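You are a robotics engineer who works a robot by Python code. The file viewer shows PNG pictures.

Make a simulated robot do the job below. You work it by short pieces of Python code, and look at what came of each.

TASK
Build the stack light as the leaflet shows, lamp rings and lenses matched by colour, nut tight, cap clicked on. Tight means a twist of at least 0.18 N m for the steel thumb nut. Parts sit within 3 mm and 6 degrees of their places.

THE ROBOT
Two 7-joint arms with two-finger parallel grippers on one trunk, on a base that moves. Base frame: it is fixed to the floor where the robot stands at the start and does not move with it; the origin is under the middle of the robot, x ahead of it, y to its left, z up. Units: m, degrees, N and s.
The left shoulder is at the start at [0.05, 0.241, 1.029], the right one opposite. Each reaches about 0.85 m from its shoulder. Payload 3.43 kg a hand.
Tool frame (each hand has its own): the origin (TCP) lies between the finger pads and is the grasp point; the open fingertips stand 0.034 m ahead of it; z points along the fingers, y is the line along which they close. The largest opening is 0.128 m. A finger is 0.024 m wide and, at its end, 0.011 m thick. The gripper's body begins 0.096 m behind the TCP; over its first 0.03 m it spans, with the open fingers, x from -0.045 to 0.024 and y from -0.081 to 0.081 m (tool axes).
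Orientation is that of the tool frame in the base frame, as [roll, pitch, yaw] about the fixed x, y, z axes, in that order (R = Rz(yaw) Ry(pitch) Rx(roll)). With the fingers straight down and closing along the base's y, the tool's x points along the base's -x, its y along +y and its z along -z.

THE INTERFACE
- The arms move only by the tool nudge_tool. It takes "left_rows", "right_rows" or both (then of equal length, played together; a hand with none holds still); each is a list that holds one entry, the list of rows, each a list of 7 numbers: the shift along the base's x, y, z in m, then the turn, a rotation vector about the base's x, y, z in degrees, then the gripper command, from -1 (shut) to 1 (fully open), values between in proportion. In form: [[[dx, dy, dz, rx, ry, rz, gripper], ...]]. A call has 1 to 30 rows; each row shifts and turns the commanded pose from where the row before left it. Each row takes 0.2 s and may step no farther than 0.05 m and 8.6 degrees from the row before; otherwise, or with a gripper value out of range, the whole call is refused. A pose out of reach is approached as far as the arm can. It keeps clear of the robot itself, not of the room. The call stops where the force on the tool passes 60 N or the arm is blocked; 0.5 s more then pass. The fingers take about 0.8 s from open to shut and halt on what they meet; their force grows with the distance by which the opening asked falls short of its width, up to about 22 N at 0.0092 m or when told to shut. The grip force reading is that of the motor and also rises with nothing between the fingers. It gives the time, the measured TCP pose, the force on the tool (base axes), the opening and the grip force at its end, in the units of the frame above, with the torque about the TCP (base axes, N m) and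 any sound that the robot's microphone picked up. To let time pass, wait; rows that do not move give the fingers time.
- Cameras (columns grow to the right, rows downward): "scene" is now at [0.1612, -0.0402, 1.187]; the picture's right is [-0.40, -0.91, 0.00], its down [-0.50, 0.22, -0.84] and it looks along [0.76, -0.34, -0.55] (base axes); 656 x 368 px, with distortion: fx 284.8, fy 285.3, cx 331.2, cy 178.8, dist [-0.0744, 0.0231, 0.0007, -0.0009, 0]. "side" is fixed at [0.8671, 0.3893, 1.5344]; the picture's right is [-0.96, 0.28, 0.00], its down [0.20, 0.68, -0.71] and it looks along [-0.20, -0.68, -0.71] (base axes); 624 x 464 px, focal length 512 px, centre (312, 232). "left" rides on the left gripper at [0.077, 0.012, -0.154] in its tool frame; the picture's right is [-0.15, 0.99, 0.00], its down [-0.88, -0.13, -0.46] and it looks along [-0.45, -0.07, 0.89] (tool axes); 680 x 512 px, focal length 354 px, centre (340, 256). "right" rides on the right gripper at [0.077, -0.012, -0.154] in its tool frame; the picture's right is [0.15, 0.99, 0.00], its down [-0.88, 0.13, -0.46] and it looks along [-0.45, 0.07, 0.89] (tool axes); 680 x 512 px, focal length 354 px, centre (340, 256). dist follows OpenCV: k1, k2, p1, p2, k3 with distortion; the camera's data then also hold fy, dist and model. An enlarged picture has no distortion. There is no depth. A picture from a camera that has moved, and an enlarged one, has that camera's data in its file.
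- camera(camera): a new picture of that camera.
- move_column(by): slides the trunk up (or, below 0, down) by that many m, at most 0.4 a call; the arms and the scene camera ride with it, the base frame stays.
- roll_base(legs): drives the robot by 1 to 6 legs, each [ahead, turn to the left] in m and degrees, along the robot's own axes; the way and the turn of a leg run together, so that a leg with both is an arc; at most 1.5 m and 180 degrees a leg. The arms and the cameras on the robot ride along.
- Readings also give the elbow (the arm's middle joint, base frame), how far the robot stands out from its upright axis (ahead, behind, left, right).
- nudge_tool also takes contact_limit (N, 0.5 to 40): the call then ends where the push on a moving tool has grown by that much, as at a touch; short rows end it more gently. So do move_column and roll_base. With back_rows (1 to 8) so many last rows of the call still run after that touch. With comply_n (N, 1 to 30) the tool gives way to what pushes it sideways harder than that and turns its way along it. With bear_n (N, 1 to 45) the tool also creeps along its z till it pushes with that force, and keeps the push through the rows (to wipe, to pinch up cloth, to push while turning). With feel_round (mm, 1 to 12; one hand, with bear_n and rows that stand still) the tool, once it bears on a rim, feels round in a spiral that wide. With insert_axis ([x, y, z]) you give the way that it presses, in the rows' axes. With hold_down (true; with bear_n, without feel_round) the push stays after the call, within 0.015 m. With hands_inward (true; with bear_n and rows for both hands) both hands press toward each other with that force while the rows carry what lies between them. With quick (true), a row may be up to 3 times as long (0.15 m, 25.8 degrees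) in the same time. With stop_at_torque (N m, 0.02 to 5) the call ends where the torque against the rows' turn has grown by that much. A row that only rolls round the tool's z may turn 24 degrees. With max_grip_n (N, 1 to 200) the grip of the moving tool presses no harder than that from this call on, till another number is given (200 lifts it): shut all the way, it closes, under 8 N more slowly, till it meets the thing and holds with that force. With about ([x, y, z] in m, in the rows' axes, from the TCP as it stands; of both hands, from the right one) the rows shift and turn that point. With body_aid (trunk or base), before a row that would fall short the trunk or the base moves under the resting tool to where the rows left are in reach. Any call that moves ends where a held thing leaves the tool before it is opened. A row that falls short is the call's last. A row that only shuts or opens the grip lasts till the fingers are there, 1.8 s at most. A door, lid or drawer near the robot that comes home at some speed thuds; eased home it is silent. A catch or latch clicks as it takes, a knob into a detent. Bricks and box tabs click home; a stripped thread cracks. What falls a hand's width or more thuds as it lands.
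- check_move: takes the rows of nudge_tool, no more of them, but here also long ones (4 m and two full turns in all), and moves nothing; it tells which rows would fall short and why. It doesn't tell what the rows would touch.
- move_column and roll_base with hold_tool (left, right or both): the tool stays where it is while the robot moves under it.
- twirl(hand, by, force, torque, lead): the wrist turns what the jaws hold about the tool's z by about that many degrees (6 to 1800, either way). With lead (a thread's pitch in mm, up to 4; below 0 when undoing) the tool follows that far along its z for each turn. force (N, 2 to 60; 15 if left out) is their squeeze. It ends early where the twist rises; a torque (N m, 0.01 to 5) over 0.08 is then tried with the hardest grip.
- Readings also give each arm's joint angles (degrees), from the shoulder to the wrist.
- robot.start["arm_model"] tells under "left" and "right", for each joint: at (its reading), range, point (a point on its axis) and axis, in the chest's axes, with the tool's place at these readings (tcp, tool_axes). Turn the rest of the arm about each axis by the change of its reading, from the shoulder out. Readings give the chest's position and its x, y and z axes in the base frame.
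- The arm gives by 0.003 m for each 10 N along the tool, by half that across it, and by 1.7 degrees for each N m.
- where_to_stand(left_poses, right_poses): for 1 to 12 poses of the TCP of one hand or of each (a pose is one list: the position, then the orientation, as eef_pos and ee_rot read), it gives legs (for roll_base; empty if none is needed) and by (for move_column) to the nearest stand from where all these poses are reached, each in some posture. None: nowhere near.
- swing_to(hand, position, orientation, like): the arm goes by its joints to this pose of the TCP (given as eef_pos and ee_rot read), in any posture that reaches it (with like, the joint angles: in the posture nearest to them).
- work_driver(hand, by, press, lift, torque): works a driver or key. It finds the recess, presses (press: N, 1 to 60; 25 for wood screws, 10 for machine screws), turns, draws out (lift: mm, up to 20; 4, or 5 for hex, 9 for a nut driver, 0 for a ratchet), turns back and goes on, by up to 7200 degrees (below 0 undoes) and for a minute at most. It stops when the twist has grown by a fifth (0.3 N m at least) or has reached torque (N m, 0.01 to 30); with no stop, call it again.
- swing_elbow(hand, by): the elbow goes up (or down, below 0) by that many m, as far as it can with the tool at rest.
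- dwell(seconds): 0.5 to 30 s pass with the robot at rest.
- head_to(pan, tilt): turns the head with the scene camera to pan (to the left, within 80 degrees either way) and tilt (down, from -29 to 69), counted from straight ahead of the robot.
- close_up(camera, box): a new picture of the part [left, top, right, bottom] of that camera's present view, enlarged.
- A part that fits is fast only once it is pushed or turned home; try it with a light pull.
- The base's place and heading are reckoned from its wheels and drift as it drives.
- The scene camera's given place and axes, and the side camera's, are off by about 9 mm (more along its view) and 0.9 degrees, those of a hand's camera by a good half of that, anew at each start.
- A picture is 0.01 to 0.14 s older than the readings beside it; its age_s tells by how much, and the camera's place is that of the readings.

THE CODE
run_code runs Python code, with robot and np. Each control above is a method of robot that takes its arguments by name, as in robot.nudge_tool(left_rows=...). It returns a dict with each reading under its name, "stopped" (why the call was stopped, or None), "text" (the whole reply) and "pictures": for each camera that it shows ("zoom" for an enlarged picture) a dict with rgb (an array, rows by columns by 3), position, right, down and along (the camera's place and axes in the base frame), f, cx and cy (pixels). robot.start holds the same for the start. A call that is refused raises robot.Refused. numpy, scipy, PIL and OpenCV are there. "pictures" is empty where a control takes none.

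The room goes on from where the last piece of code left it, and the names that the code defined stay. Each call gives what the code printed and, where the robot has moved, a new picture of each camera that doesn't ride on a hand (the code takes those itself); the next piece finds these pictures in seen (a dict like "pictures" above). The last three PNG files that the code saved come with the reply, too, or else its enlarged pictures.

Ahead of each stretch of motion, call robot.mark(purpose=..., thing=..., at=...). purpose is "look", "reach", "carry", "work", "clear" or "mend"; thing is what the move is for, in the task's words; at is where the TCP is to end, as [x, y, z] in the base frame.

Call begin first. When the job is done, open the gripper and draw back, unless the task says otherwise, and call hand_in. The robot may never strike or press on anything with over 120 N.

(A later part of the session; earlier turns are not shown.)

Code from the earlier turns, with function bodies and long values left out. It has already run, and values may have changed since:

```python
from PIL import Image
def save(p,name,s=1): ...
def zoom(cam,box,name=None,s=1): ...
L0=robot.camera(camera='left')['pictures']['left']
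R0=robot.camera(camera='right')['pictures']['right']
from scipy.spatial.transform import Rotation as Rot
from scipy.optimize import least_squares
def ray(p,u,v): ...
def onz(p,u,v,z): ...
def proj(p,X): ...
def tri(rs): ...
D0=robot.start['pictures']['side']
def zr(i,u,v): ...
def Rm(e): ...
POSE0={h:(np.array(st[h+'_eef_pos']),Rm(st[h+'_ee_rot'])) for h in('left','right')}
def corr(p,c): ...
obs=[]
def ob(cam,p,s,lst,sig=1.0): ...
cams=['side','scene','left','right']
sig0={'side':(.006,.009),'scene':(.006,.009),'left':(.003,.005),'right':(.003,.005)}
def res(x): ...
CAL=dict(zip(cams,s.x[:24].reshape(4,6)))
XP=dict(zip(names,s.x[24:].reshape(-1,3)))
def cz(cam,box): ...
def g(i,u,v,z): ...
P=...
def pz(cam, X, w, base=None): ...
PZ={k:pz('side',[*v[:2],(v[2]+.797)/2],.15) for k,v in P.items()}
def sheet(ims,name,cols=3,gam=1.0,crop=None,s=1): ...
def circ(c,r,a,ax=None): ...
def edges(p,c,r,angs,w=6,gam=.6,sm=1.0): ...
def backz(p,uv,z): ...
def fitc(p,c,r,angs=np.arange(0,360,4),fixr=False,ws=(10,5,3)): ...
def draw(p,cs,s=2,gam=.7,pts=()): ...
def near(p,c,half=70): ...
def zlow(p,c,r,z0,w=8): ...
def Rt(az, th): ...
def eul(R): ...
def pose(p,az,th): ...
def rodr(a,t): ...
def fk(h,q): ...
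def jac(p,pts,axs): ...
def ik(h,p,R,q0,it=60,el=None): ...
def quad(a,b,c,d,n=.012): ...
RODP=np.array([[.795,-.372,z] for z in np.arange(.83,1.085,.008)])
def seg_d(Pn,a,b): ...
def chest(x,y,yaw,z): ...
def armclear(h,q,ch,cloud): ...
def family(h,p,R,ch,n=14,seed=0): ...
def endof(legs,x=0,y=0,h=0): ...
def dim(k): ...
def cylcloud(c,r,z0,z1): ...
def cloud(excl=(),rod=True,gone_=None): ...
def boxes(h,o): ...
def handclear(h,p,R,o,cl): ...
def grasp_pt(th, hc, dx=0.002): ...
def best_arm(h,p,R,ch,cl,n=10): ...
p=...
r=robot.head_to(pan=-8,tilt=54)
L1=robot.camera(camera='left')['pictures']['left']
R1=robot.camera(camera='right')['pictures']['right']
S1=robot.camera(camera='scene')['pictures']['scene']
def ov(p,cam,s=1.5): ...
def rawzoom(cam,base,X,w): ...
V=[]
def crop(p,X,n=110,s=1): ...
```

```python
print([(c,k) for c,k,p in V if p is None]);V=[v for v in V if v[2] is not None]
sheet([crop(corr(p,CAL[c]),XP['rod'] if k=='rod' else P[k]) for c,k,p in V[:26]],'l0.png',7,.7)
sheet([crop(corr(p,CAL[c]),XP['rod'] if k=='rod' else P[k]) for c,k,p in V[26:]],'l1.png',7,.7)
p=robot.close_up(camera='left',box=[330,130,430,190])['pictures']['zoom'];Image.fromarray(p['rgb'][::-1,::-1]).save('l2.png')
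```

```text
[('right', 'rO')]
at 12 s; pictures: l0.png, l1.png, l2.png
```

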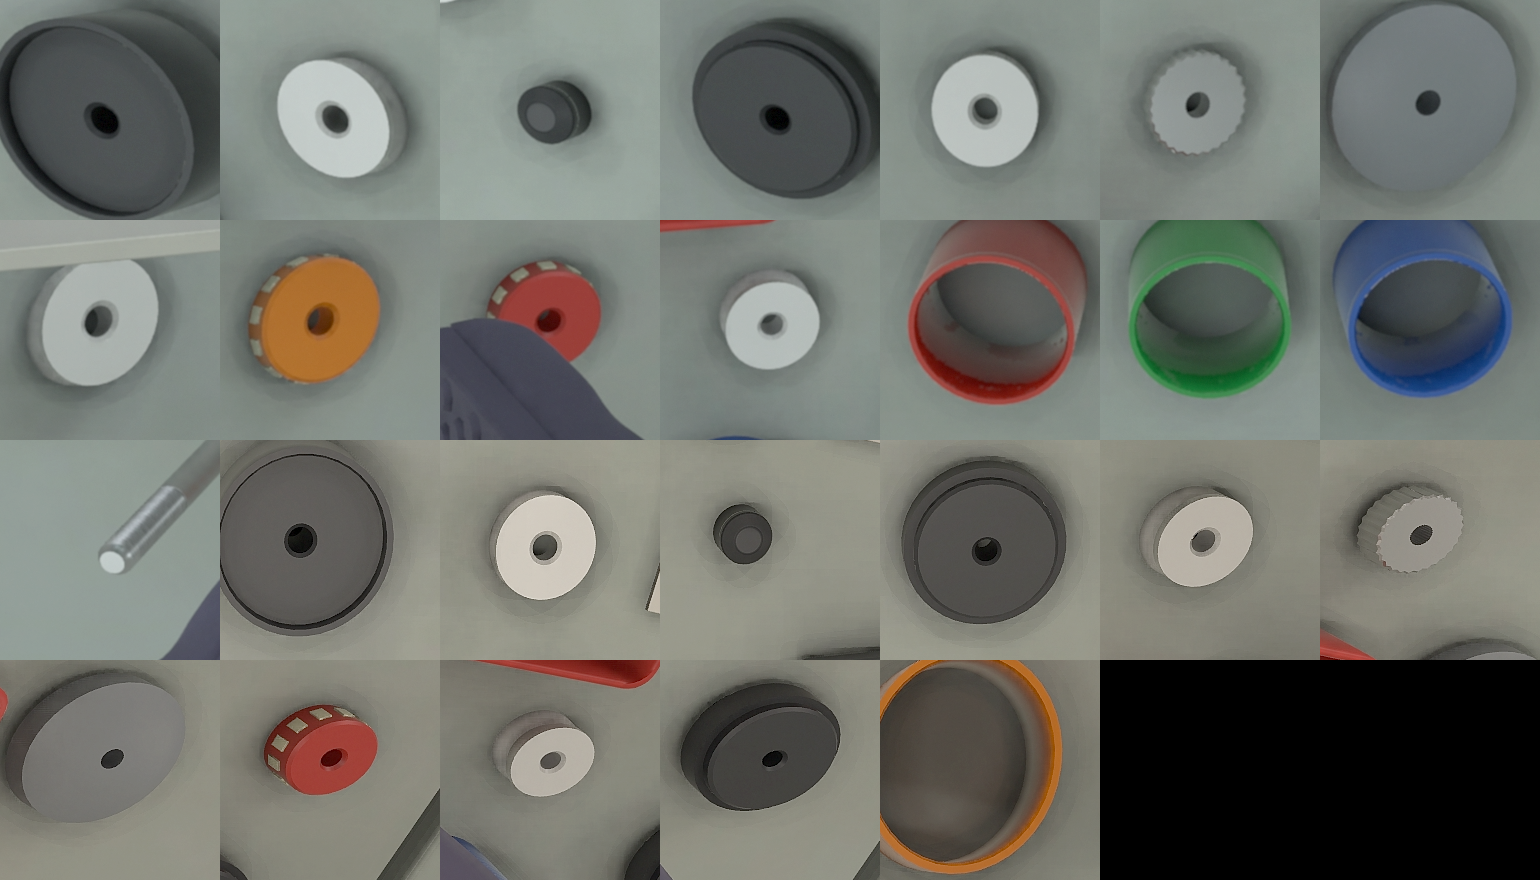

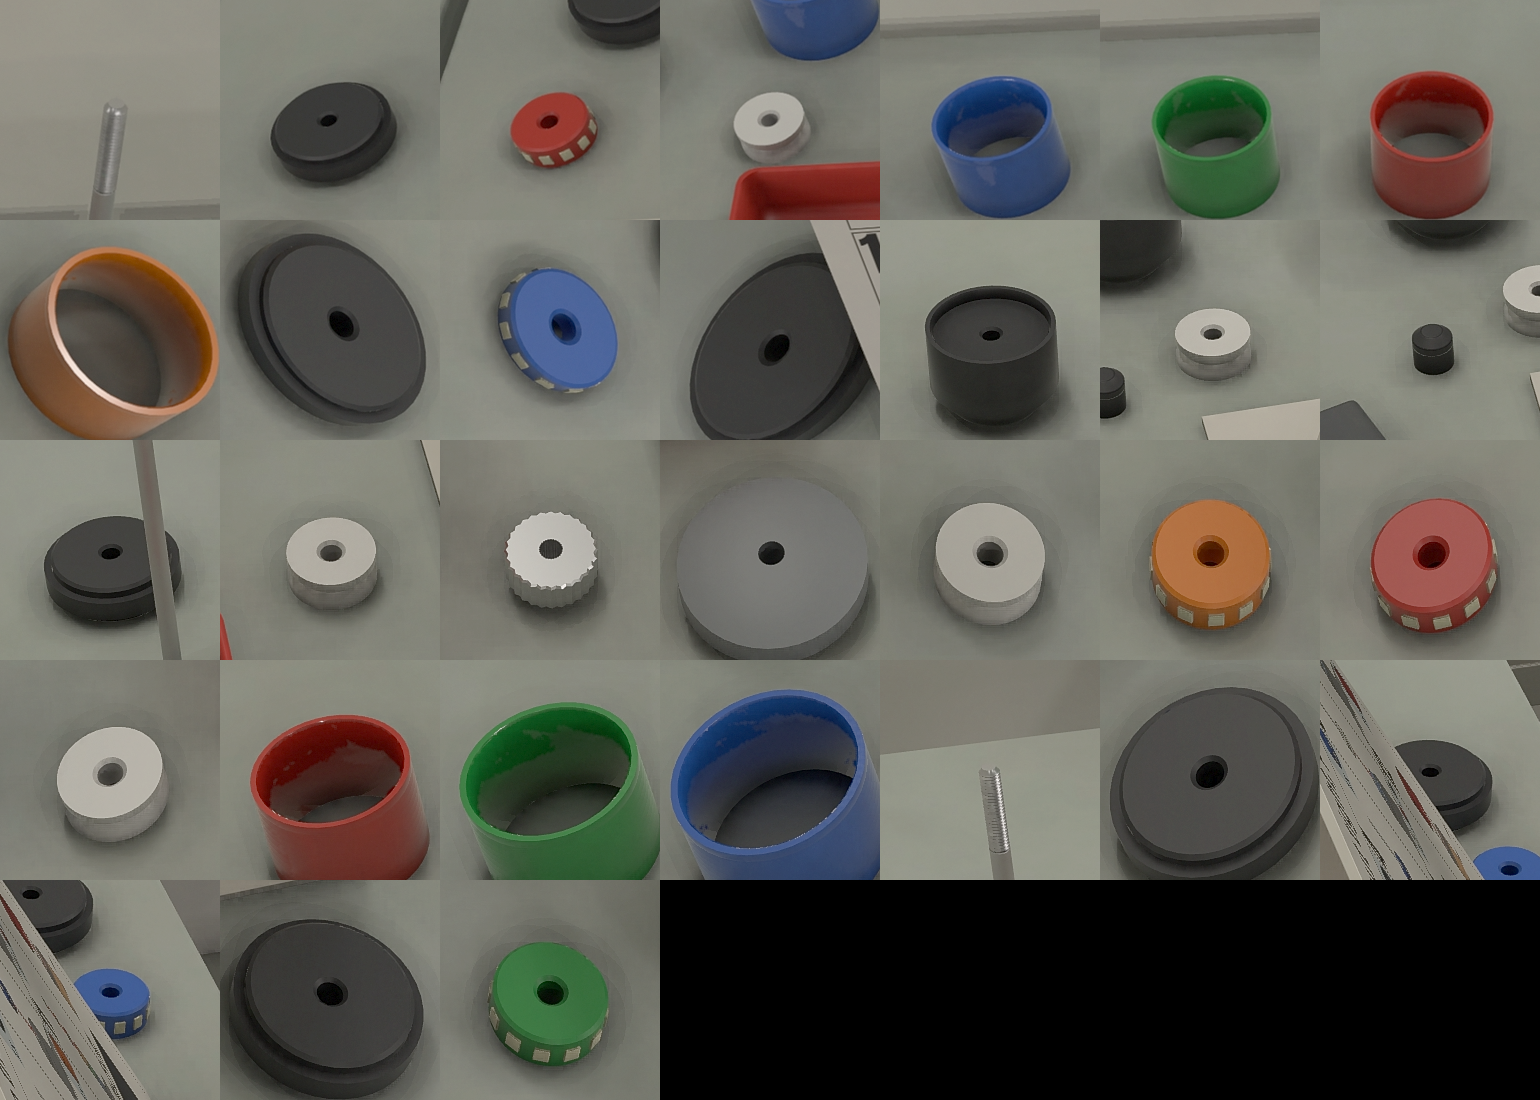

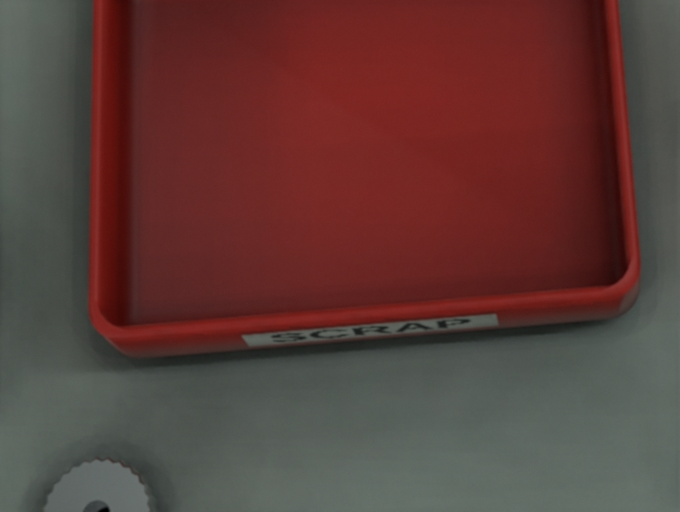

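```python
clk=[(104,120),(335,119),(541,117),(776,118),(985,109),(1197,104),(1428,102),(99,321),(321,320),(548,320),(772,324),(991.5,330),(1210,327.5),(1430,325),(112,562),(300,540),(545,547),(748,541),(987,550),(1205,540),(1421,535),(112,758),(332,758),(551,761),(773,759),None,
(116,103),(328,120),(549,121),(769,120),(993,117),(1212.5,117),(1432,116),(133,331),(342,324),(564,327),(777,348),(991,334),(1213,333),(1432,332),(111,552),(331,553),(550,549),(771,553),(990,554),(1210,552),(1432,554),(110,774),(331,770.5),(549,772.5),(768.5,772.5),(989,770),(1211,774),(1431,772),(111,992),(331,993),(550,992)]
OBS=[] # cam, view id, pic, name, u, v, sig
for i,((c,k,p),q) in enumerate(zip(V,clk)):
    if q is None: continue
    u,v=proj(corr(p,CAL[c]),XP['rod'] if k=='rod' else P[k])
    OBS.append((c,c+'1' if c!='side' else 'side',p,k,int(u)-110+q[0]%220+.5,int(v)-110+q[1]%220+.5,1.0))
for c,p,n,u,v,s in obs:
    if n in('hous','rodb','fR0','fR1','fL0','fL1') or (c=='side' and n in P or n=='rod' and c=='side'): continue
    OBS.append((c,c+'0' if c!='side' else 'side',p,n,u+.5,v+.5,s))
PT={k:np.array(v,float) for k,v in P.items()};PT.update({k:v.copy() for k,v in XP.items() if k not in PT and k[0]!='f'})
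VC={}
def planar(p,d):
    q=dict(p);R=Rot.from_euler('z',d[2]).as_matrix();c=np.array([.3,-.27,0])
    q['position']=R@(p['position']-c)+c+[d[0],d[1],0]
    for a in('right','down','along'): q[a]=R@p[a]
    return q
DR=np.zeros(3)
from scipy.sparse import lil_matrix
EXTRA=[] # extra residual functions f(C,X)
def BA(verbose=True):
    global CAL,DR
    cnt={}
    for o in OBS: cnt[o[3]]=cnt.get(o[3],0)+1
    names=sorted(n for n in cnt if cnt[n]>1 or n in PT);views=sorted({o[1] for o in OBS if o[1]!='side'})
    x0=np.r_[np.concatenate([CAL[c] for c in cams]),DR,np.concatenate([VC.get(v,np.zeros(6)) for v in views]),np.concatenate([PT[n] for n in names])]
    nv=len(views);use=[o for o in OBS if o[3] in names]
    grp={}
    for j,o in enumerate(use): grp.setdefault((o[0],o[1]),[]).append(j)
    uv=np.array([[(o[4]-o[2]['cx'])/o[2]['f'],(o[5]-o[2]['cy'])/o[2]['f']] for o in use]);wt=np.array([o[2]['f']/o[6] for o in use]);ix=np.array([names.index(o[3]) for o in use])
    def un(x): return dict(zip(cams,x[:24].reshape(4,6))),x[24:27],dict(zip(views,x[27:27+6*nv].reshape(-1,6))),x[27+6*nv:].reshape(-1,3)
    def res(x):
        C,d,vc,XX=un(x);X=dict(zip(names,XX));r=np.zeros((len(use),2))
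        for (c,v),js in grp.items():
            p=corr(use[js[0]][2],C[c]+vc.get(v,0))
            if v.endswith('0') and v[:-1] in cams or c=='side': p=planar(p,d)
            Y=XX[ix[js]]-p['position'];z=Y@p['along']
            r[js]=(np.stack([Y@p['right']/z,Y@p['down']/z],1)-uv[js])*wt[js,None]
        r=list(r.ravel())
        for c in cams: r+=list(C[c][:3]/sig0[c][0])+list(C[c][3:]/sig0[c][1])
        for v in views: r+=list(vc[v][:3]/.0003)+list(vc[v][3:]/.0006)
        r+=list(d/[.005,.005,.01])
        for G in(['rG','rO','rB','rR'],['dA','dB','dC','dD'],['sA','sB','sC','sD'],['LB','LG','LR','LO'],['lBL','lBR']):
            for b in G[1:]: r.append((X[G[0]][2]-X[b][2])/.00015)
        for n in names: r+=list((X[n]-PT[n])/.02)
        for f in EXTRA: r+=list(f(C,X))
        return np.array(r)
    s=least_squares(res,x0,x_scale=.001,loss='soft_l1',f_scale=2,max_nfev=15)
    C,DR,vc,XX=un(s.x);CAL=C;VC.update(vc);PT.update(dict(zip(names,XX)))
    if verbose:
        sd=np.sqrt(np.diag(np.linalg.inv(s.jac.T@s.jac)))
        print('cost',round(s.cost,1),len(s.fun),'drift',DR)
        for i,c in enumerate(cams): print(c,CAL[c],sd[6*i:6*i+6])
        rr=s.fun[:2*len(use)].reshape(-1,2)
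        print('big',[(o[1],o[3],np.round(e,1).tolist()) for o,e in zip(use,rr) if np.linalg.norm(e)>2])
    return s
def cc(p,cam):
    q=corr(p,CAL[cam]);return planar(q,DR) if cam=='side' else q
s=BA()
for k in PT: print(k,PT[k])
```

```text
cost 22.2 313 drift [ 0.0001 -0.0062  0.009 ]
side [-0.0022 -0.0013  0.0016  0.007  -0.0069  0.0013] [0.0027 0.002  0.0028 0.0009 0.0022 0.0021]
scene [-0.005   0.0056  0.0127  0.0089 -0.0119 -0.0084] [0.0019 0.0019 0.0016 0.0013 0.0022 0.0018]
left [ 0.0015 -0.0028 -0.0047  0.0011  0.0015  0.0034] [0.0018 0.0017 0.0016 0.0013 0.0018 0.0021]
right [0.0001 0.0006 0.0031 0.0011 0.0025 0.0086] [0.0019 0.0018 0.0017 0.0023 0.0019 0.0023]
big []
housing [ 0.6935 -0.5571  0.8315]
dD [ 0.7991 -0.5094  0.8163]
dC [ 0.4994 -0.5586  0.8163]
dA [0.5483 0.0179 0.8163]
dB [ 0.9602 -0.0135  0.8163]
rB [ 0.4895 -0.4934  0.8132]
rG [0.6206 0.0237 0.8132]
rO [0.7372 0.0226 0.8132]
rR [0.8906 0.0069 0.8132]
sA [0.6786 0.0244 0.8119]
sD [ 0.6729 -0.487   0.8119]
sB [ 0.9214 -0.0919  0.8119]
sC [ 0.7362 -0.2373  0.8119]
lid [ 0.8045 -0.0297  0.8168]
nut [ 0.747  -0.0812  0.8147]
cap [ 0.7178 -0.471   0.815 ]
LO [ 0.5774 -0.5388  0.836 ]
LR [ 0.935  -0.3382  0.8361]
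LG [ 0.984  -0.2128  0.836 ]
LB [ 0.987  -0.1059  0.836 ]
burnt [ 0.8196 -0.2525  0.811 ]
lBL [ 0.5165 -0.0232  0.8053]
lBR [ 0.4947 -0.4417  0.8053]
rod [ 0.7947 -0.3722  1.0807]
sheet [ 0.7077 -0.033   0.8036]
tcorner [0.4729 0.0861 0.7997]
at 12 s; pictures: none, as the robot has not moved
```

```python
def curpose(r,h): return np.array(r[h+'_eef_pos']),Rm(r[h+'_ee_rot'])
FZ={};ims=[]
for h,b in(('left',L1),('right',R1)):
    p0,R0_=curpose(r,h)
    for sgn in(-1,1):
        X=p0+R0_@[0,sgn*.066,.03];p=rawzoom(h,b,X,.06);FZ[h,sgn]=p
        ims.append(draw(cc(p,h),[],1,.6,pts=[p0+R0_@[x,sgn*y,.034] for x in(-.012,.012) for y in(.064,.075)]))
sheet(ims,'l0.png',2)
```

```text
at 12 s; pictures: l0.png
```

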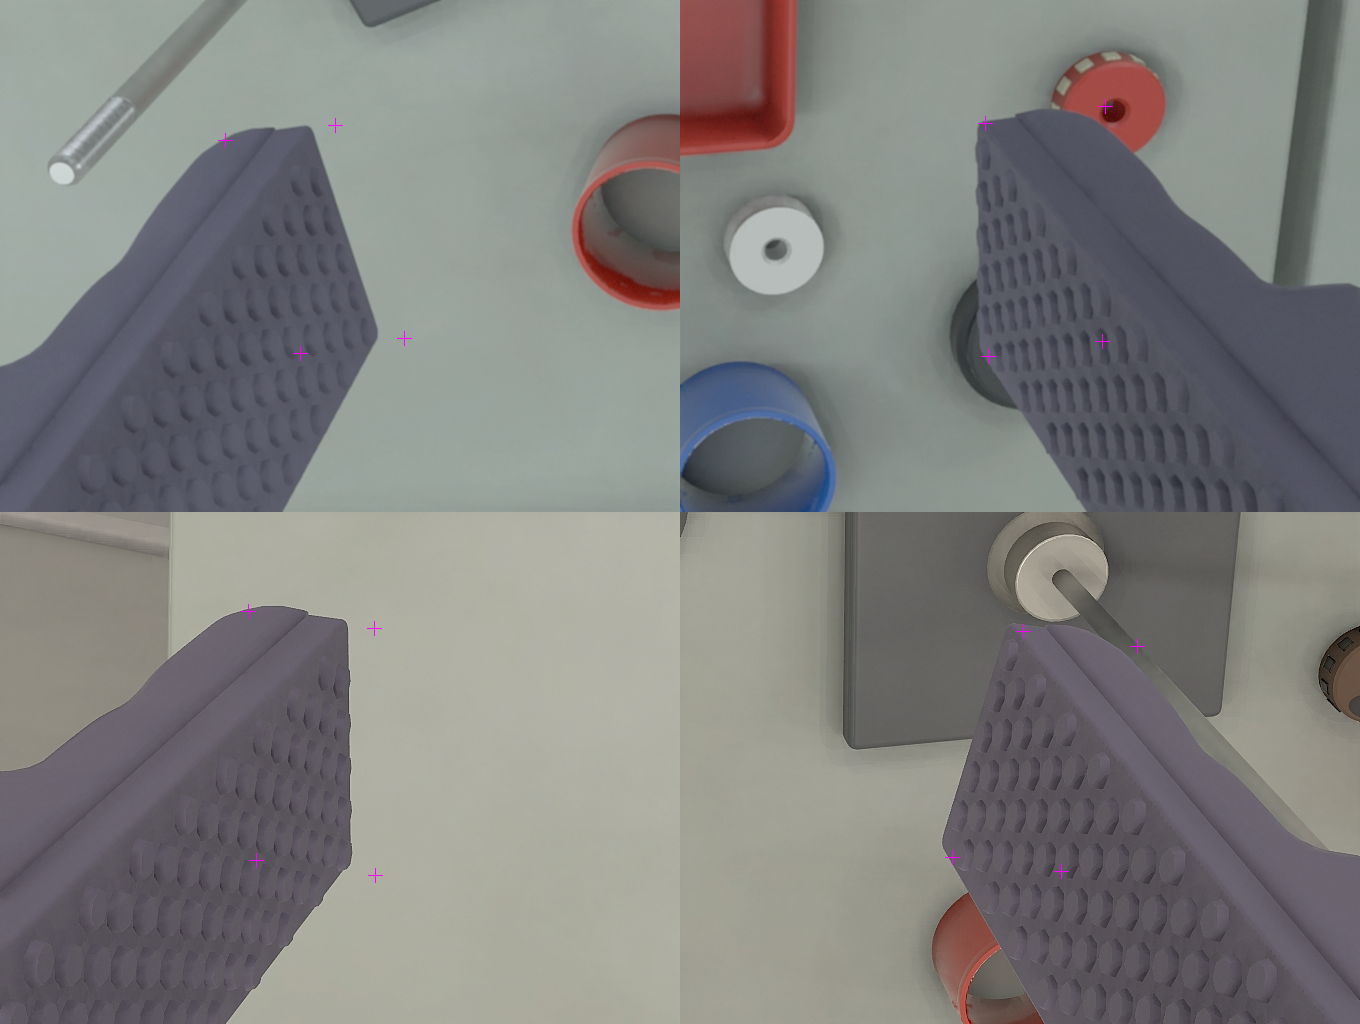

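```python
def totool(p,p0,R0):
    q=dict(p);q['position']=R0.T@(p['position']-p0)
    for a in('right','down','along'): q[a]=R0.T@p[a]
    return q
FO=[]
for (h,sg),pts in{('left',-1):[(311,126),(379,334)],('left',1):[(298,123),(297,345)],('right',-1):[(347,108),(351,355)],('right',1):[(331,111),(261,334)]}.items():
    q=totool(FZ[h,sg],*curpose(r,h))
    for sx,(u,v) in zip((1,-1),pts): FO.append((h,q,'Fpad',np.array([sx,sg,1]),u+.5,v+.5,2.))
for h,b,pts in[('left',L1,[(128,877),(345,855),(911,795),(1161,768)]),('right',R1,[(98,722),(380,750),(1009,812),(1247,835)])]:
    q=totool(b,*curpose(r,h));print(q['position'],q['along'])
    for (n,sg),(u,v) in zip([('Fs2',-1),('Fs1',-1),('Fs1',1),('Fs2',1)],pts): FO.append((h,q,n,np.array([1,sg,1]),(u+.5)/2,(v+.5)/2,1.))
PT['Fpad']=np.array([.0115,.0645,.034]);PT['Fs1']=np.array([.024,.028,-.104]);PT['Fs2']=np.array([.024,.052,-.104])
for n in('Fpad','Fs1','Fs2'): OBS.append(('side','side',D0,n,0,0,1e9))
def fres(C,X):
    o=[]
    for h,q,n,sg,u,v,s in FO: o+=list((proj(corr(q,C[h]),X[n]*sg)-[u,v])/s)
    o+=list((X['Fpad']-[.0115,.0645,.0338])/[.001,.0005,.0005])
    o+=[(X['Fs1'][0]-X['Fs2'][0])/1e-4,(X['Fs1'][2]-X['Fs2'][2])/1e-4]
    return o
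EXTRA[:]=[fres]
s=BA();s=BA()
print(np.round(fres(CAL,PT),1))
for k in PT: print(k,PT[k])
```

```text
[ 0.0795  0.0116 -0.1519] [-0.4508 -0.0678  0.89  ]
[ 0.0766 -0.0124 -0.1532] [-0.4492  0.0672  0.8908]
cost 30.5 365 drift [ 0.0002 -0.0059  0.0088]
side [-0.0027 -0.0006  0.0009  0.0071 -0.0063  0.0021] [0.0016 0.0012 0.0014 0.0008 0.0014 0.0013]
scene [-0.007   0.0055  0.0126  0.009  -0.0107 -0.0078] [0.0009 0.0009 0.0011 0.0012 0.0015 0.001 ]
left [ 0.0034 -0.0024 -0.0045  0.0008  0.0006  0.0043] [0.0003 0.0003 0.0011 0.0011 0.0013 0.0009]
right [0.002  0.002  0.0025 0.0025 0.0013 0.0097] [0.0002 0.0003 0.0011 0.0013 0.0009 0.001 ]
big []
cost 30.4 365 drift [ 0.0003 -0.0059  0.0088]
side [-0.0027 -0.0007  0.0009  0.007  -0.0063  0.0021] [0.0016 0.0012 0.0014 0.0008 0.0014 0.0013]
scene [-0.0071  0.0055  0.0126  0.0091 -0.0107 -0.0078] [0.0009 0.0009 0.0011 0.0012 0.0015 0.001 ]
left [ 0.0034 -0.0024 -0.0045  0.0008  0.0006  0.0043] [0.0003 0.0003 0.0011 0.0011 0.0013 0.0009]
right [0.002  0.002  0.0025 0.0025 0.0013 0.0097] [0.0002 0.0003 0.0011 0.0013 0.0009 0.001 ]
big []
[-0.4 -0.3  0.4  0.5 -0.9 -1.2  1.4  1.9  0.5  0.7 -0.2 -2.2 -0.6  0.6  0.4 -0.2  0.6  0.2 -0.2 -0.2 -0.5 -0.3  0.1 -0.2 -0.3  0.2 -0.   0.2  0.2 -0.   0.
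  0.   0.2  0.4 -0.1 -0.2 -0.1]
housing [ 0.6936 -0.5556  0.8318]
dD [ 0.7993 -0.508   0.8166]
dC [ 0.4996 -0.5569  0.8166]
dA [0.5492 0.0195 0.8166]
dB [ 0.9608 -0.0126  0.8166]
rB [ 0.4898 -0.4917  0.8135]
rG [0.6215 0.0251 0.8135]
rO [0.738  0.0238 0.8135]
rR [0.8913 0.008  0.8135]
sA [0.6795 0.0257 0.8123]
sD [ 0.6731 -0.4854  0.8123]
sB [ 0.922  -0.0908  0.8123]
sC [ 0.7367 -0.2358  0.8123]
lid [ 0.8052 -0.0284  0.8172]
nut [ 0.7477 -0.0798  0.8152]
cap [ 0.718  -0.4695  0.8154]
LO [ 0.5776 -0.5371  0.8365]
LR [ 0.9353 -0.337   0.8365]
LG [ 0.9844 -0.2117  0.8364]
LB [ 0.9875 -0.1049  0.8365]
burnt [ 0.8196 -0.2525  0.811 ]
lBL [ 0.5174 -0.0215  0.8057]
lBR [ 0.4951 -0.44    0.8056]
rod [ 0.795  -0.3707  1.081 ]
sheet [ 0.7084 -0.0317  0.804 ]
tcorner [0.4739 0.0878 0.8003]
Fpad [0.0117 0.0647 0.0338]
Fs1 [ 0.0221  0.0299 -0.104 ]
Fs2 [ 0.0222  0.0546 -0.1039]
at 12 s; pictures: none, as the robot has not moved
```

```python
TZ=.801
for k in P: P[k]=PT[k].copy()
RODP[:,0]=.795;RODP[:,1]=-.371
LAST=r
def rd(x):
    global LAST
    LAST=x;return x
def CH():
    return np.array(LAST['chest position']),np.array(LAST['chest axes']).T
def chest_now():
    p=np.array(LAST['chest position']);return p,Rot.from_euler('z',.78,degrees=True).as_matrix()
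def qnow(h): return np.radians(LAST[h+'_joint angles'])
def fkw(h,q):
    c=chest_now();p,R,pts,_=fk(h,q);return c[1]@p+c[0],c[1]@R,pts@c[1].T+c[0]
for h in('left','right'):
    p,R,W=fkw(h,qnow(h));print(p-LAST[h+'_eef_pos'],eul(R),W[3],LAST[h+'_elbow'])
GP={'housing':grasp_pt(35,.013,.004)}
R=Rt(-90,35);tcp=np.array([*P['housing'][:2],TZ])-R@GP['housing'];print(GP,tcp)
hov=tcp+[0,-.035,.10]
c=chest_now();cl=cloud(['housing'])
for q in family('right',hov,R,c,14):
    q0=qnow('right');m=[];zs=[]
    for t in np.linspace(0,1,25):
        qq=q0+(q-q0)*t;p,RR,W=fkw('right',qq);m.append(min(handclear('right',p,RR,.128,cl),armclear('right',qq,c,cl)[0]));zs.append(p)
    print(np.round(np.degrees(q)),W[3],round(min(m),3),np.min(zs,0),np.max(zs,0))
```

```text
[-0.      0.0005 -0.0002] [-179.9427    0.0356 -179.1116] [0.6332 0.0423 1.3599] [0.6323, 0.0411, 1.3606]
[ 0.0007  0.0008 -0.0007] [-179.9513   -0.1023 -179.2483] [ 0.424  -0.7376  1.4337] [0.4221, -0.7412, 1.4356]
{'housing': array([0.0162, 0.    , 0.0469])} [ 0.6936 -0.5692  0.8487]
[ 78.  86. -93. 104. -59.  67.  98.] [ 0.4137 -0.8185  1.2182] 0.09 [ 0.6666 -0.7397  0.9487] [ 0.6936 -0.6042  1.2861]
[ 85. -15. 100. 104.  98. 115.   1.] [ 0.6693 -0.445   1.1967] 0.059 [ 0.2605 -0.7962  0.9377] [ 0.6936 -0.5716  1.4326]
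[ 96. -12. 113. 104.  89. 103.   0.] [ 0.673  -0.4615  1.2543] 0.09 [ 0.2266 -0.7838  0.9321] [ 0.6936 -0.5672  1.4535]
[ 67.  86. -81. 104. -60.  68.  98.] [ 0.4126 -0.8185  1.2143] 0.09 [ 0.6717 -0.7341  0.9487] [ 0.6936 -0.6042  1.2861]
[105.  -7. 122. 104.  81.  92.   1.] [ 0.6685 -0.4854  1.3005] 0.09 [ 0.1951 -0.7733  0.9255] [ 0.6936 -0.5626  1.4721]
[  7.  75. -11. 104. -72.  81. 104.] [ 0.4012 -0.8091  1.146 ] 0.09 [ 0.6844 -0.6979  0.9487] [ 0.6953 -0.6042  1.2861]
[ 87. -15. 102. 104.  97. 113.   1.] [ 0.6706 -0.4469  1.2067] 0.068 [ 0.255 -0.794  0.937] [ 0.6936 -0.5709  1.4359]
[ 10.  78. -17. 104. -69.  77. 103.] [ 0.4028 -0.813   1.1627] 0.09 [ 0.6844 -0.6978  0.9487] [ 0.6961 -0.6042  1.2861]
[   9.   41.   15.  104.   82. -115.  -73.] [ 0.4268 -0.7189  1.005 ] 0.09 [ 0.6844 -0.8806  0.9487] [ 0.8882 -0.5331  1.4781]
[ 106.   85. -123.  104.  -56.   65.   96.] [ 0.4171 -0.8181  1.2302] 0.09 [ 0.6542 -0.7511  0.9487] [ 0.6937 -0.6042  1.2861]
[ 45.  85. -58. 104. -61.  69.  99.] [ 0.4103 -0.8182  1.2049] 0.09 [ 0.6823 -0.7201  0.9487] [ 0.6938 -0.6042  1.2861]
[  91.   86. -107.  104.  -58.   66.   97.] [ 0.4151 -0.8184  1.2236] 0.09 [ 0.6602 -0.7461  0.9487] [ 0.6936 -0.6042  1.2861]
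at 12 s; pictures: none, as the robot has not moved
```

```python
robot.mark(purpose='reach',thing='black housing',at=tcp.tolist())
r=rd(robot.swing_to(hand='right',position=hov.tolist(),orientation=eul(R).tolist(),like=[50,85,-63,104,-61,69,99]));print(r['text']);print(hov,eul(R))
R2=robot.camera(camera='right')['pictures']['right']
q=totool(R2,*curpose(r,'right'));print(q['position'],q['along'])
Image.fromarray(draw(cc(R2,'right'),[],2,.8,pts=[v for v in P.values()]+[PT['rod']])).save('l0.png')
```

```text
t: 17.3
left_eef_pos: [0.7502, -0.2041, 1.2522]
left_ee_rot: [-180.0, 0.0, -179.1]
left_force: [0.6, -0.2, -0.6]
left_moment: [-0.02, -0.01, 0.01]
left_opening: 0.1281
left_gripper_force: 0.1
left_joint angles: [114.6, 16.3, -76.4, 78.4, -69.2, 113.6, -110.5]
left_elbow: [0.6321, 0.0408, 1.3646]
right_eef_pos: [0.6934, -0.6039, 0.9487]
right_ee_rot: [-179.8, 34.7, -90.0]
right_force: [0.0, -0.6, -0.2]
right_moment: [-0.03, 0.0, 0.02]
right_opening: 0.1279
right_gripper_force: 0.1
right_joint angles: [44.5, 84.7, -57.7, 104.0, -61.9, 69.2, 99.4]
right_elbow: [0.4102, -0.82, 1.2039]
trunk travel left (down, up): [-0.4, 0.001]
robot x, y, heading: [0.3146, -0.2722, 0.9]
stands out: [0.482, 0.28, 0.377, 0.606]
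chest position: [0.3125, -0.2713, 1.231]
chest axes: [[0.9999, 0.0136, 0.0], [-0.0136, 0.9999, 0.0], [0.0, 0.0, 1.0]]
head pan, tilt: [-8.0, 54.0]
[ 0.6936 -0.6042  0.9487] [180.  35. -90.]
[ 0.078  -0.013  -0.1536] [-0.4518  0.0693  0.8895]
at 17 s; pictures: scene, side, l0.png
```

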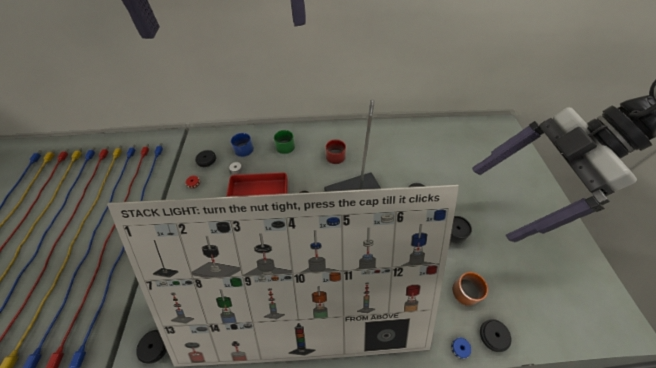

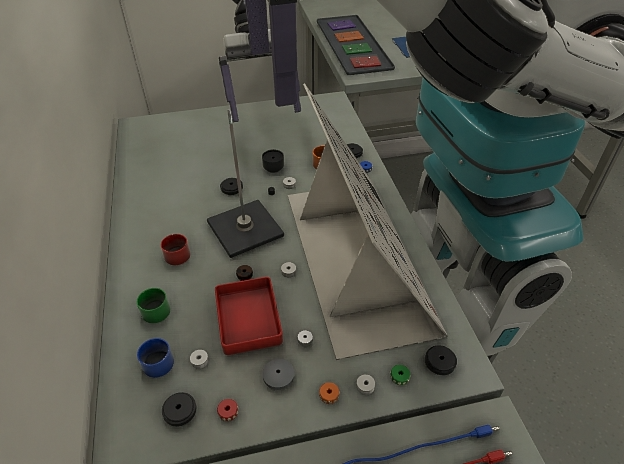

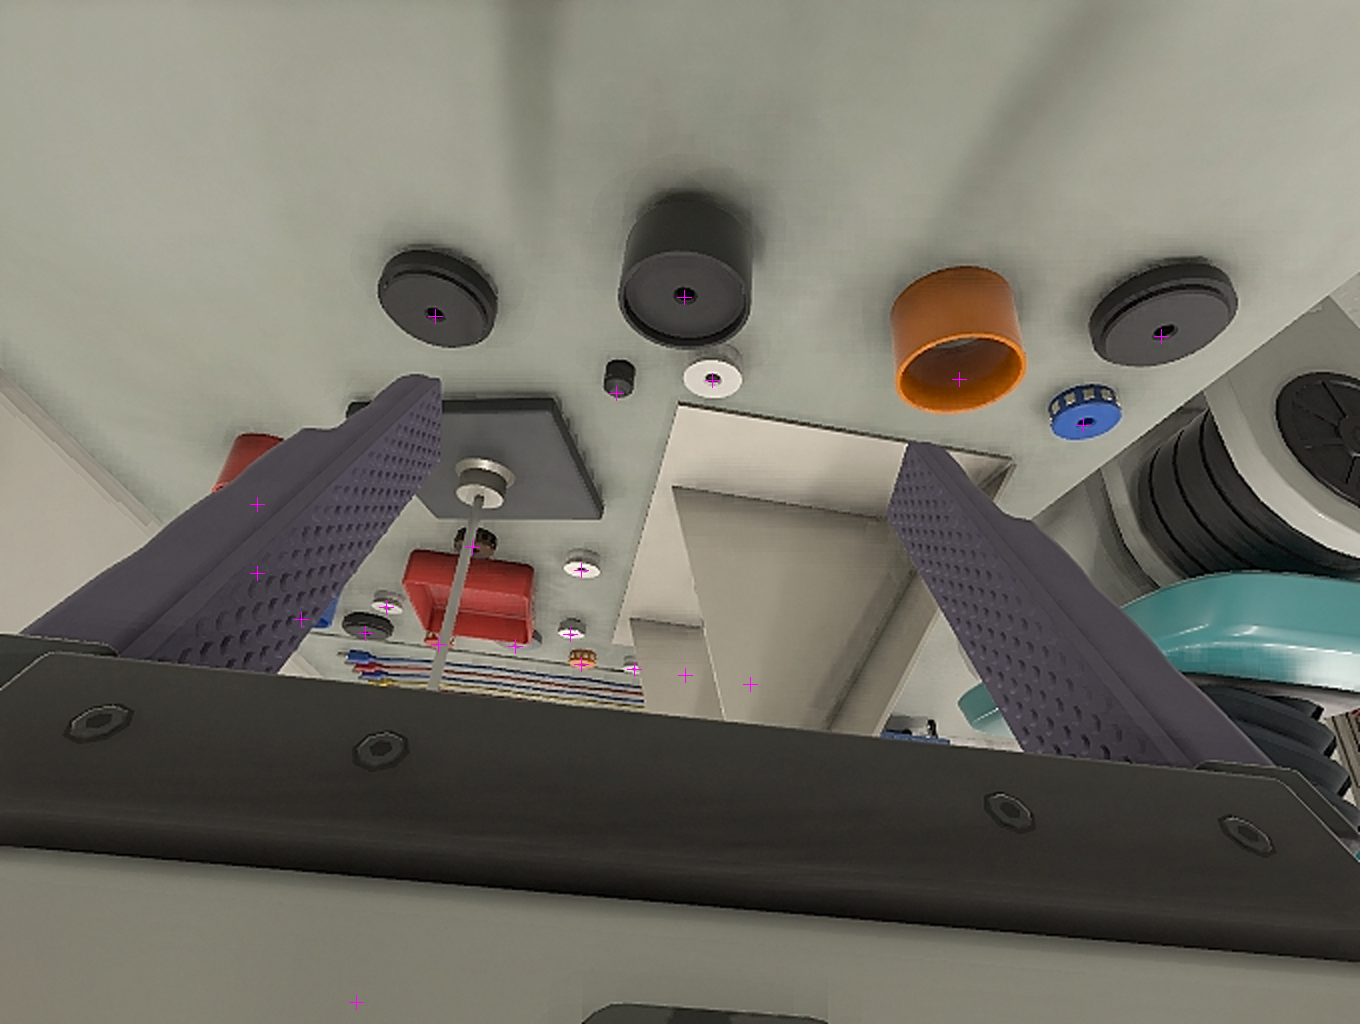

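```python
V2=[(k,rawzoom('right',R2,P[k],.075)) for k in['housing','dD','sD','cap','LO','dC','rB','sC']]
def cropc(p,cam,X,n=190): return crop(cc(p,cam),X,n)
sheet([cropc(p,'right',P[k]) for k,p in V2],'l0.png',4,.65)
```

```text
at 17 s; pictures: l0.png
```

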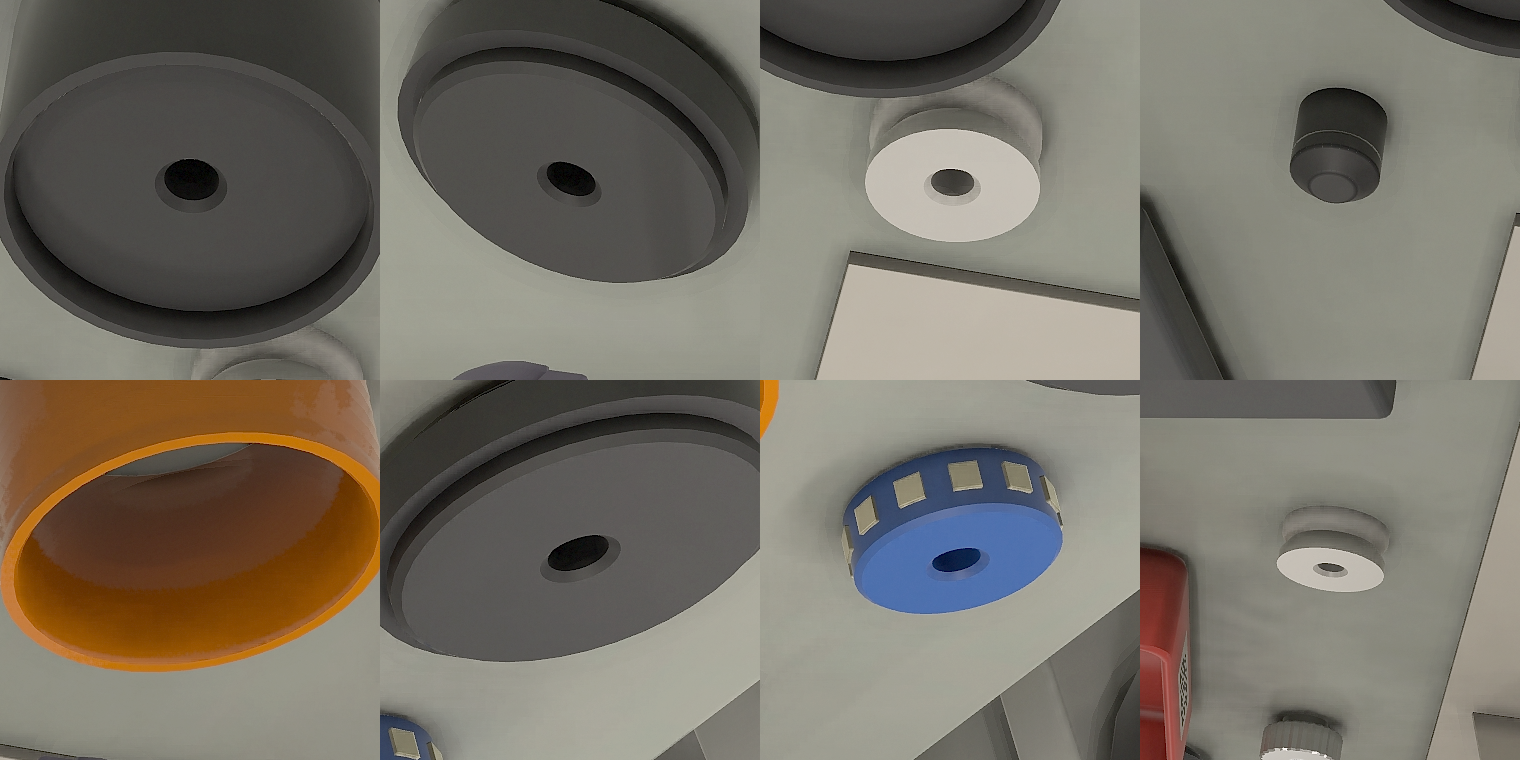

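```python
for (k,p),q in zip(V2,[(191,179),(571,179),(952,181),(1331,187),(192,552),(578,553),(956,558),(1330,567)]):
    u,v=proj(cc(p,'right'),P[k]);OBS.append(('right','right2',p,k,int(u)-190+q[0]%380+.5,int(v)-190+q[1]%380+.5,3. if k=='LO' else 1.5))
import inspect,types
# wider per-view noise
BA.__code__=BA.__code__.replace(co_consts=tuple((c.replace(co_consts=tuple({.0003:.0006,.0006:.0013}.get(x,x) if isinstance(x,float) else x for x in c.co_consts)) if isinstance(c,types.CodeType) and c.co_name=='res' else c) for c in BA.__code__.co_consts))
MS={h:[] for h in('left','right')}
MS['left']+=[totool(L0,*POSE0['left']),totool(L1,np.array([0.7502,-0.2041,1.252]),Rm([-180,0,-179.1]))]
MS['right']+=[totool(R0,*POSE0['right']),totool(R1,np.array([0.6837,-0.6179,1.2868]),Rm([180,0,-179.4])),totool(R2,*curpose(LAST,'right'))]
def mount(h):
    m={a:np.mean([q[a] for q in MS[h]],0) for a in('position','right','down','along')};return m
def fixFO():
    for h,q,*_ in FO: q.update(mount(h))
fixFO();s=BA();s=BA()
for k in P: P[k]=PT[k].copy()
print(VC)
for k in list(P)+['rod']: print(k,PT[k])
def vc(p,cam,v): return corr(p,CAL[cam]+VC[v])
D2=dict(V2)
ims=[]
for k,r_,dz in[('sD',.014,.001),('sC',.014,.001),('housing',.025,.005),('LO',.025,0)]:
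    p=vc(D2[k],'right','right2');c,rr,e=fitc(p,P[k]+[0,0,dz],r_,ws=(6,3));zl=zlow(p,c,rr,TZ if k!='housing' else TZ+.008);print(k,c,rr,e,zl)
    ims.append(draw(p,[(c,rr),([c[0],c[1],zl],rr)],1))
for k in('sA','sB','sC','sD'):
    p=cc([v[2] for v in V if v[0]=='side' and v[1]==k][0],'side');c,rr,e=fitc(p,P[k]+[0,0,.001],.014);print(k,c,rr,zlow(p,c,rr,TZ))
sheet(ims,'l0.png',2)
```

```text
cost 33.5 387 drift [-0.0007 -0.0056  0.0088]
side [-0.0036  0.001   0.0005  0.0073 -0.0063  0.0014] [0.0016 0.0011 0.0016 0.0008 0.0015 0.0014]
scene [-0.0072  0.0062  0.0131  0.0085 -0.0108 -0.0084] [0.001  0.001  0.0011 0.0015 0.0017 0.0014]
left [ 0.0038 -0.0026 -0.0036  0.0009  0.0009  0.0035] [0.0003 0.0003 0.001  0.0013 0.0013 0.0011]
right [0.0023 0.0024 0.0036 0.0044 0.0008 0.0093] [0.0002 0.0003 0.0009 0.0012 0.001  0.001 ]
big []
cost 33.3 387 drift [-0.0008 -0.0055  0.0088]
side [-0.0037  0.0011  0.0004  0.0073 -0.0063  0.0014] [0.0016 0.0011 0.0016 0.0008 0.0015 0.0014]
scene [-0.0072  0.0062  0.0131  0.0085 -0.0108 -0.0084] [0.001  0.001  0.0011 0.0015 0.0017 0.0014]
left [ 0.0038 -0.0026 -0.0036  0.0009  0.0009  0.0035] [0.0003 0.0003 0.001  0.0013 0.0013 0.0011]
right [0.0023 0.0024 0.0036 0.0044 0.0008 0.0093] [0.0002 0.0003 0.0009 0.0012 0.001  0.001 ]
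big []
{'left0': array([ 0.    , -0.0001, -0.0001,  0.0001, -0.0001,  0.0004]), 'left1': array([-0.0001, -0.0003, -0.0001,  0.0007,  0.    ,  0.0006]), 'right0': array([-0.0001, -0.0001,  0.0002,  0.0004, -0.0003, -0.0003]), 'right1': array([-0.0001,  0.0002, -0.0001, -0.0009,  0.0005,  0.0001]), 'scene0': array([-0.    ,  0.0001,  0.0001, -0.0002, -0.0001, -0.0004]), 'scene1': array([-0.    , -0.    , -0.    ,  0.0004, -0.    ,  0.0003]), 'right2': array([-0.0002,  0.0001,  0.0001,  0.0002, -0.0001,  0.0007])}
housing [ 0.6937 -0.5554  0.8301]
dD [ 0.7995 -0.5079  0.8146]
dC [ 0.4993 -0.5575  0.8145]
dA [0.5487 0.0202 0.8146]
dB [ 0.9611 -0.0117  0.8145]
rB [ 0.4894 -0.4921  0.8114]
rG [0.6212 0.0259 0.8114]
rO [0.7379 0.0247 0.8115]
rR [0.8915 0.0089 0.8114]
sA [0.6793 0.0265 0.8104]
sD [ 0.6731 -0.4853  0.8104]
sB [ 0.9222 -0.09    0.8103]
sC [ 0.7368 -0.2353  0.8104]
lid [ 0.8052 -0.0276  0.8152]
nut [ 0.7477 -0.0791  0.8133]
cap [ 0.7181 -0.4691  0.8141]
LO [ 0.5776 -0.5376  0.8343]
LR [ 0.9357 -0.3367  0.8343]
LG [ 0.9849 -0.2111  0.8343]
LB [ 0.988  -0.1041  0.8343]
burnt [ 0.8196 -0.2525  0.811 ]
rod [ 0.7953 -0.3705  1.0794]
sD [ 0.673  -0.485   0.8114] 0.01398331133399474 0.005097342335783767 0.80163685780073
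sC [ 0.7369 -0.2355  0.8114] 0.013972363504635876 0.0024906983636463834 0.7876673151239851
housing [ 0.6936 -0.5548  0.8351] 0.02499371821253616 0.025797100728475186 0.8090329688853385
LO [ 0.5773 -0.5361  0.8343] 0.025061561484199763 0.013516866124552163 0.7989616565400037
sA [0.6791 0.0264 0.8114] 0.014004587185917215 0.8012513818521438
sB [ 0.9223 -0.0902  0.8113] 0.013999633799420952 0.7994889727529702
sC [ 0.7371 -0.2356  0.8114] 0.014003035053137254 0.7996751173129009
sD [ 0.6733 -0.4851  0.8114] 0.013997514883022002 0.7993356334087609
at 17 s; pictures: l0.png
```

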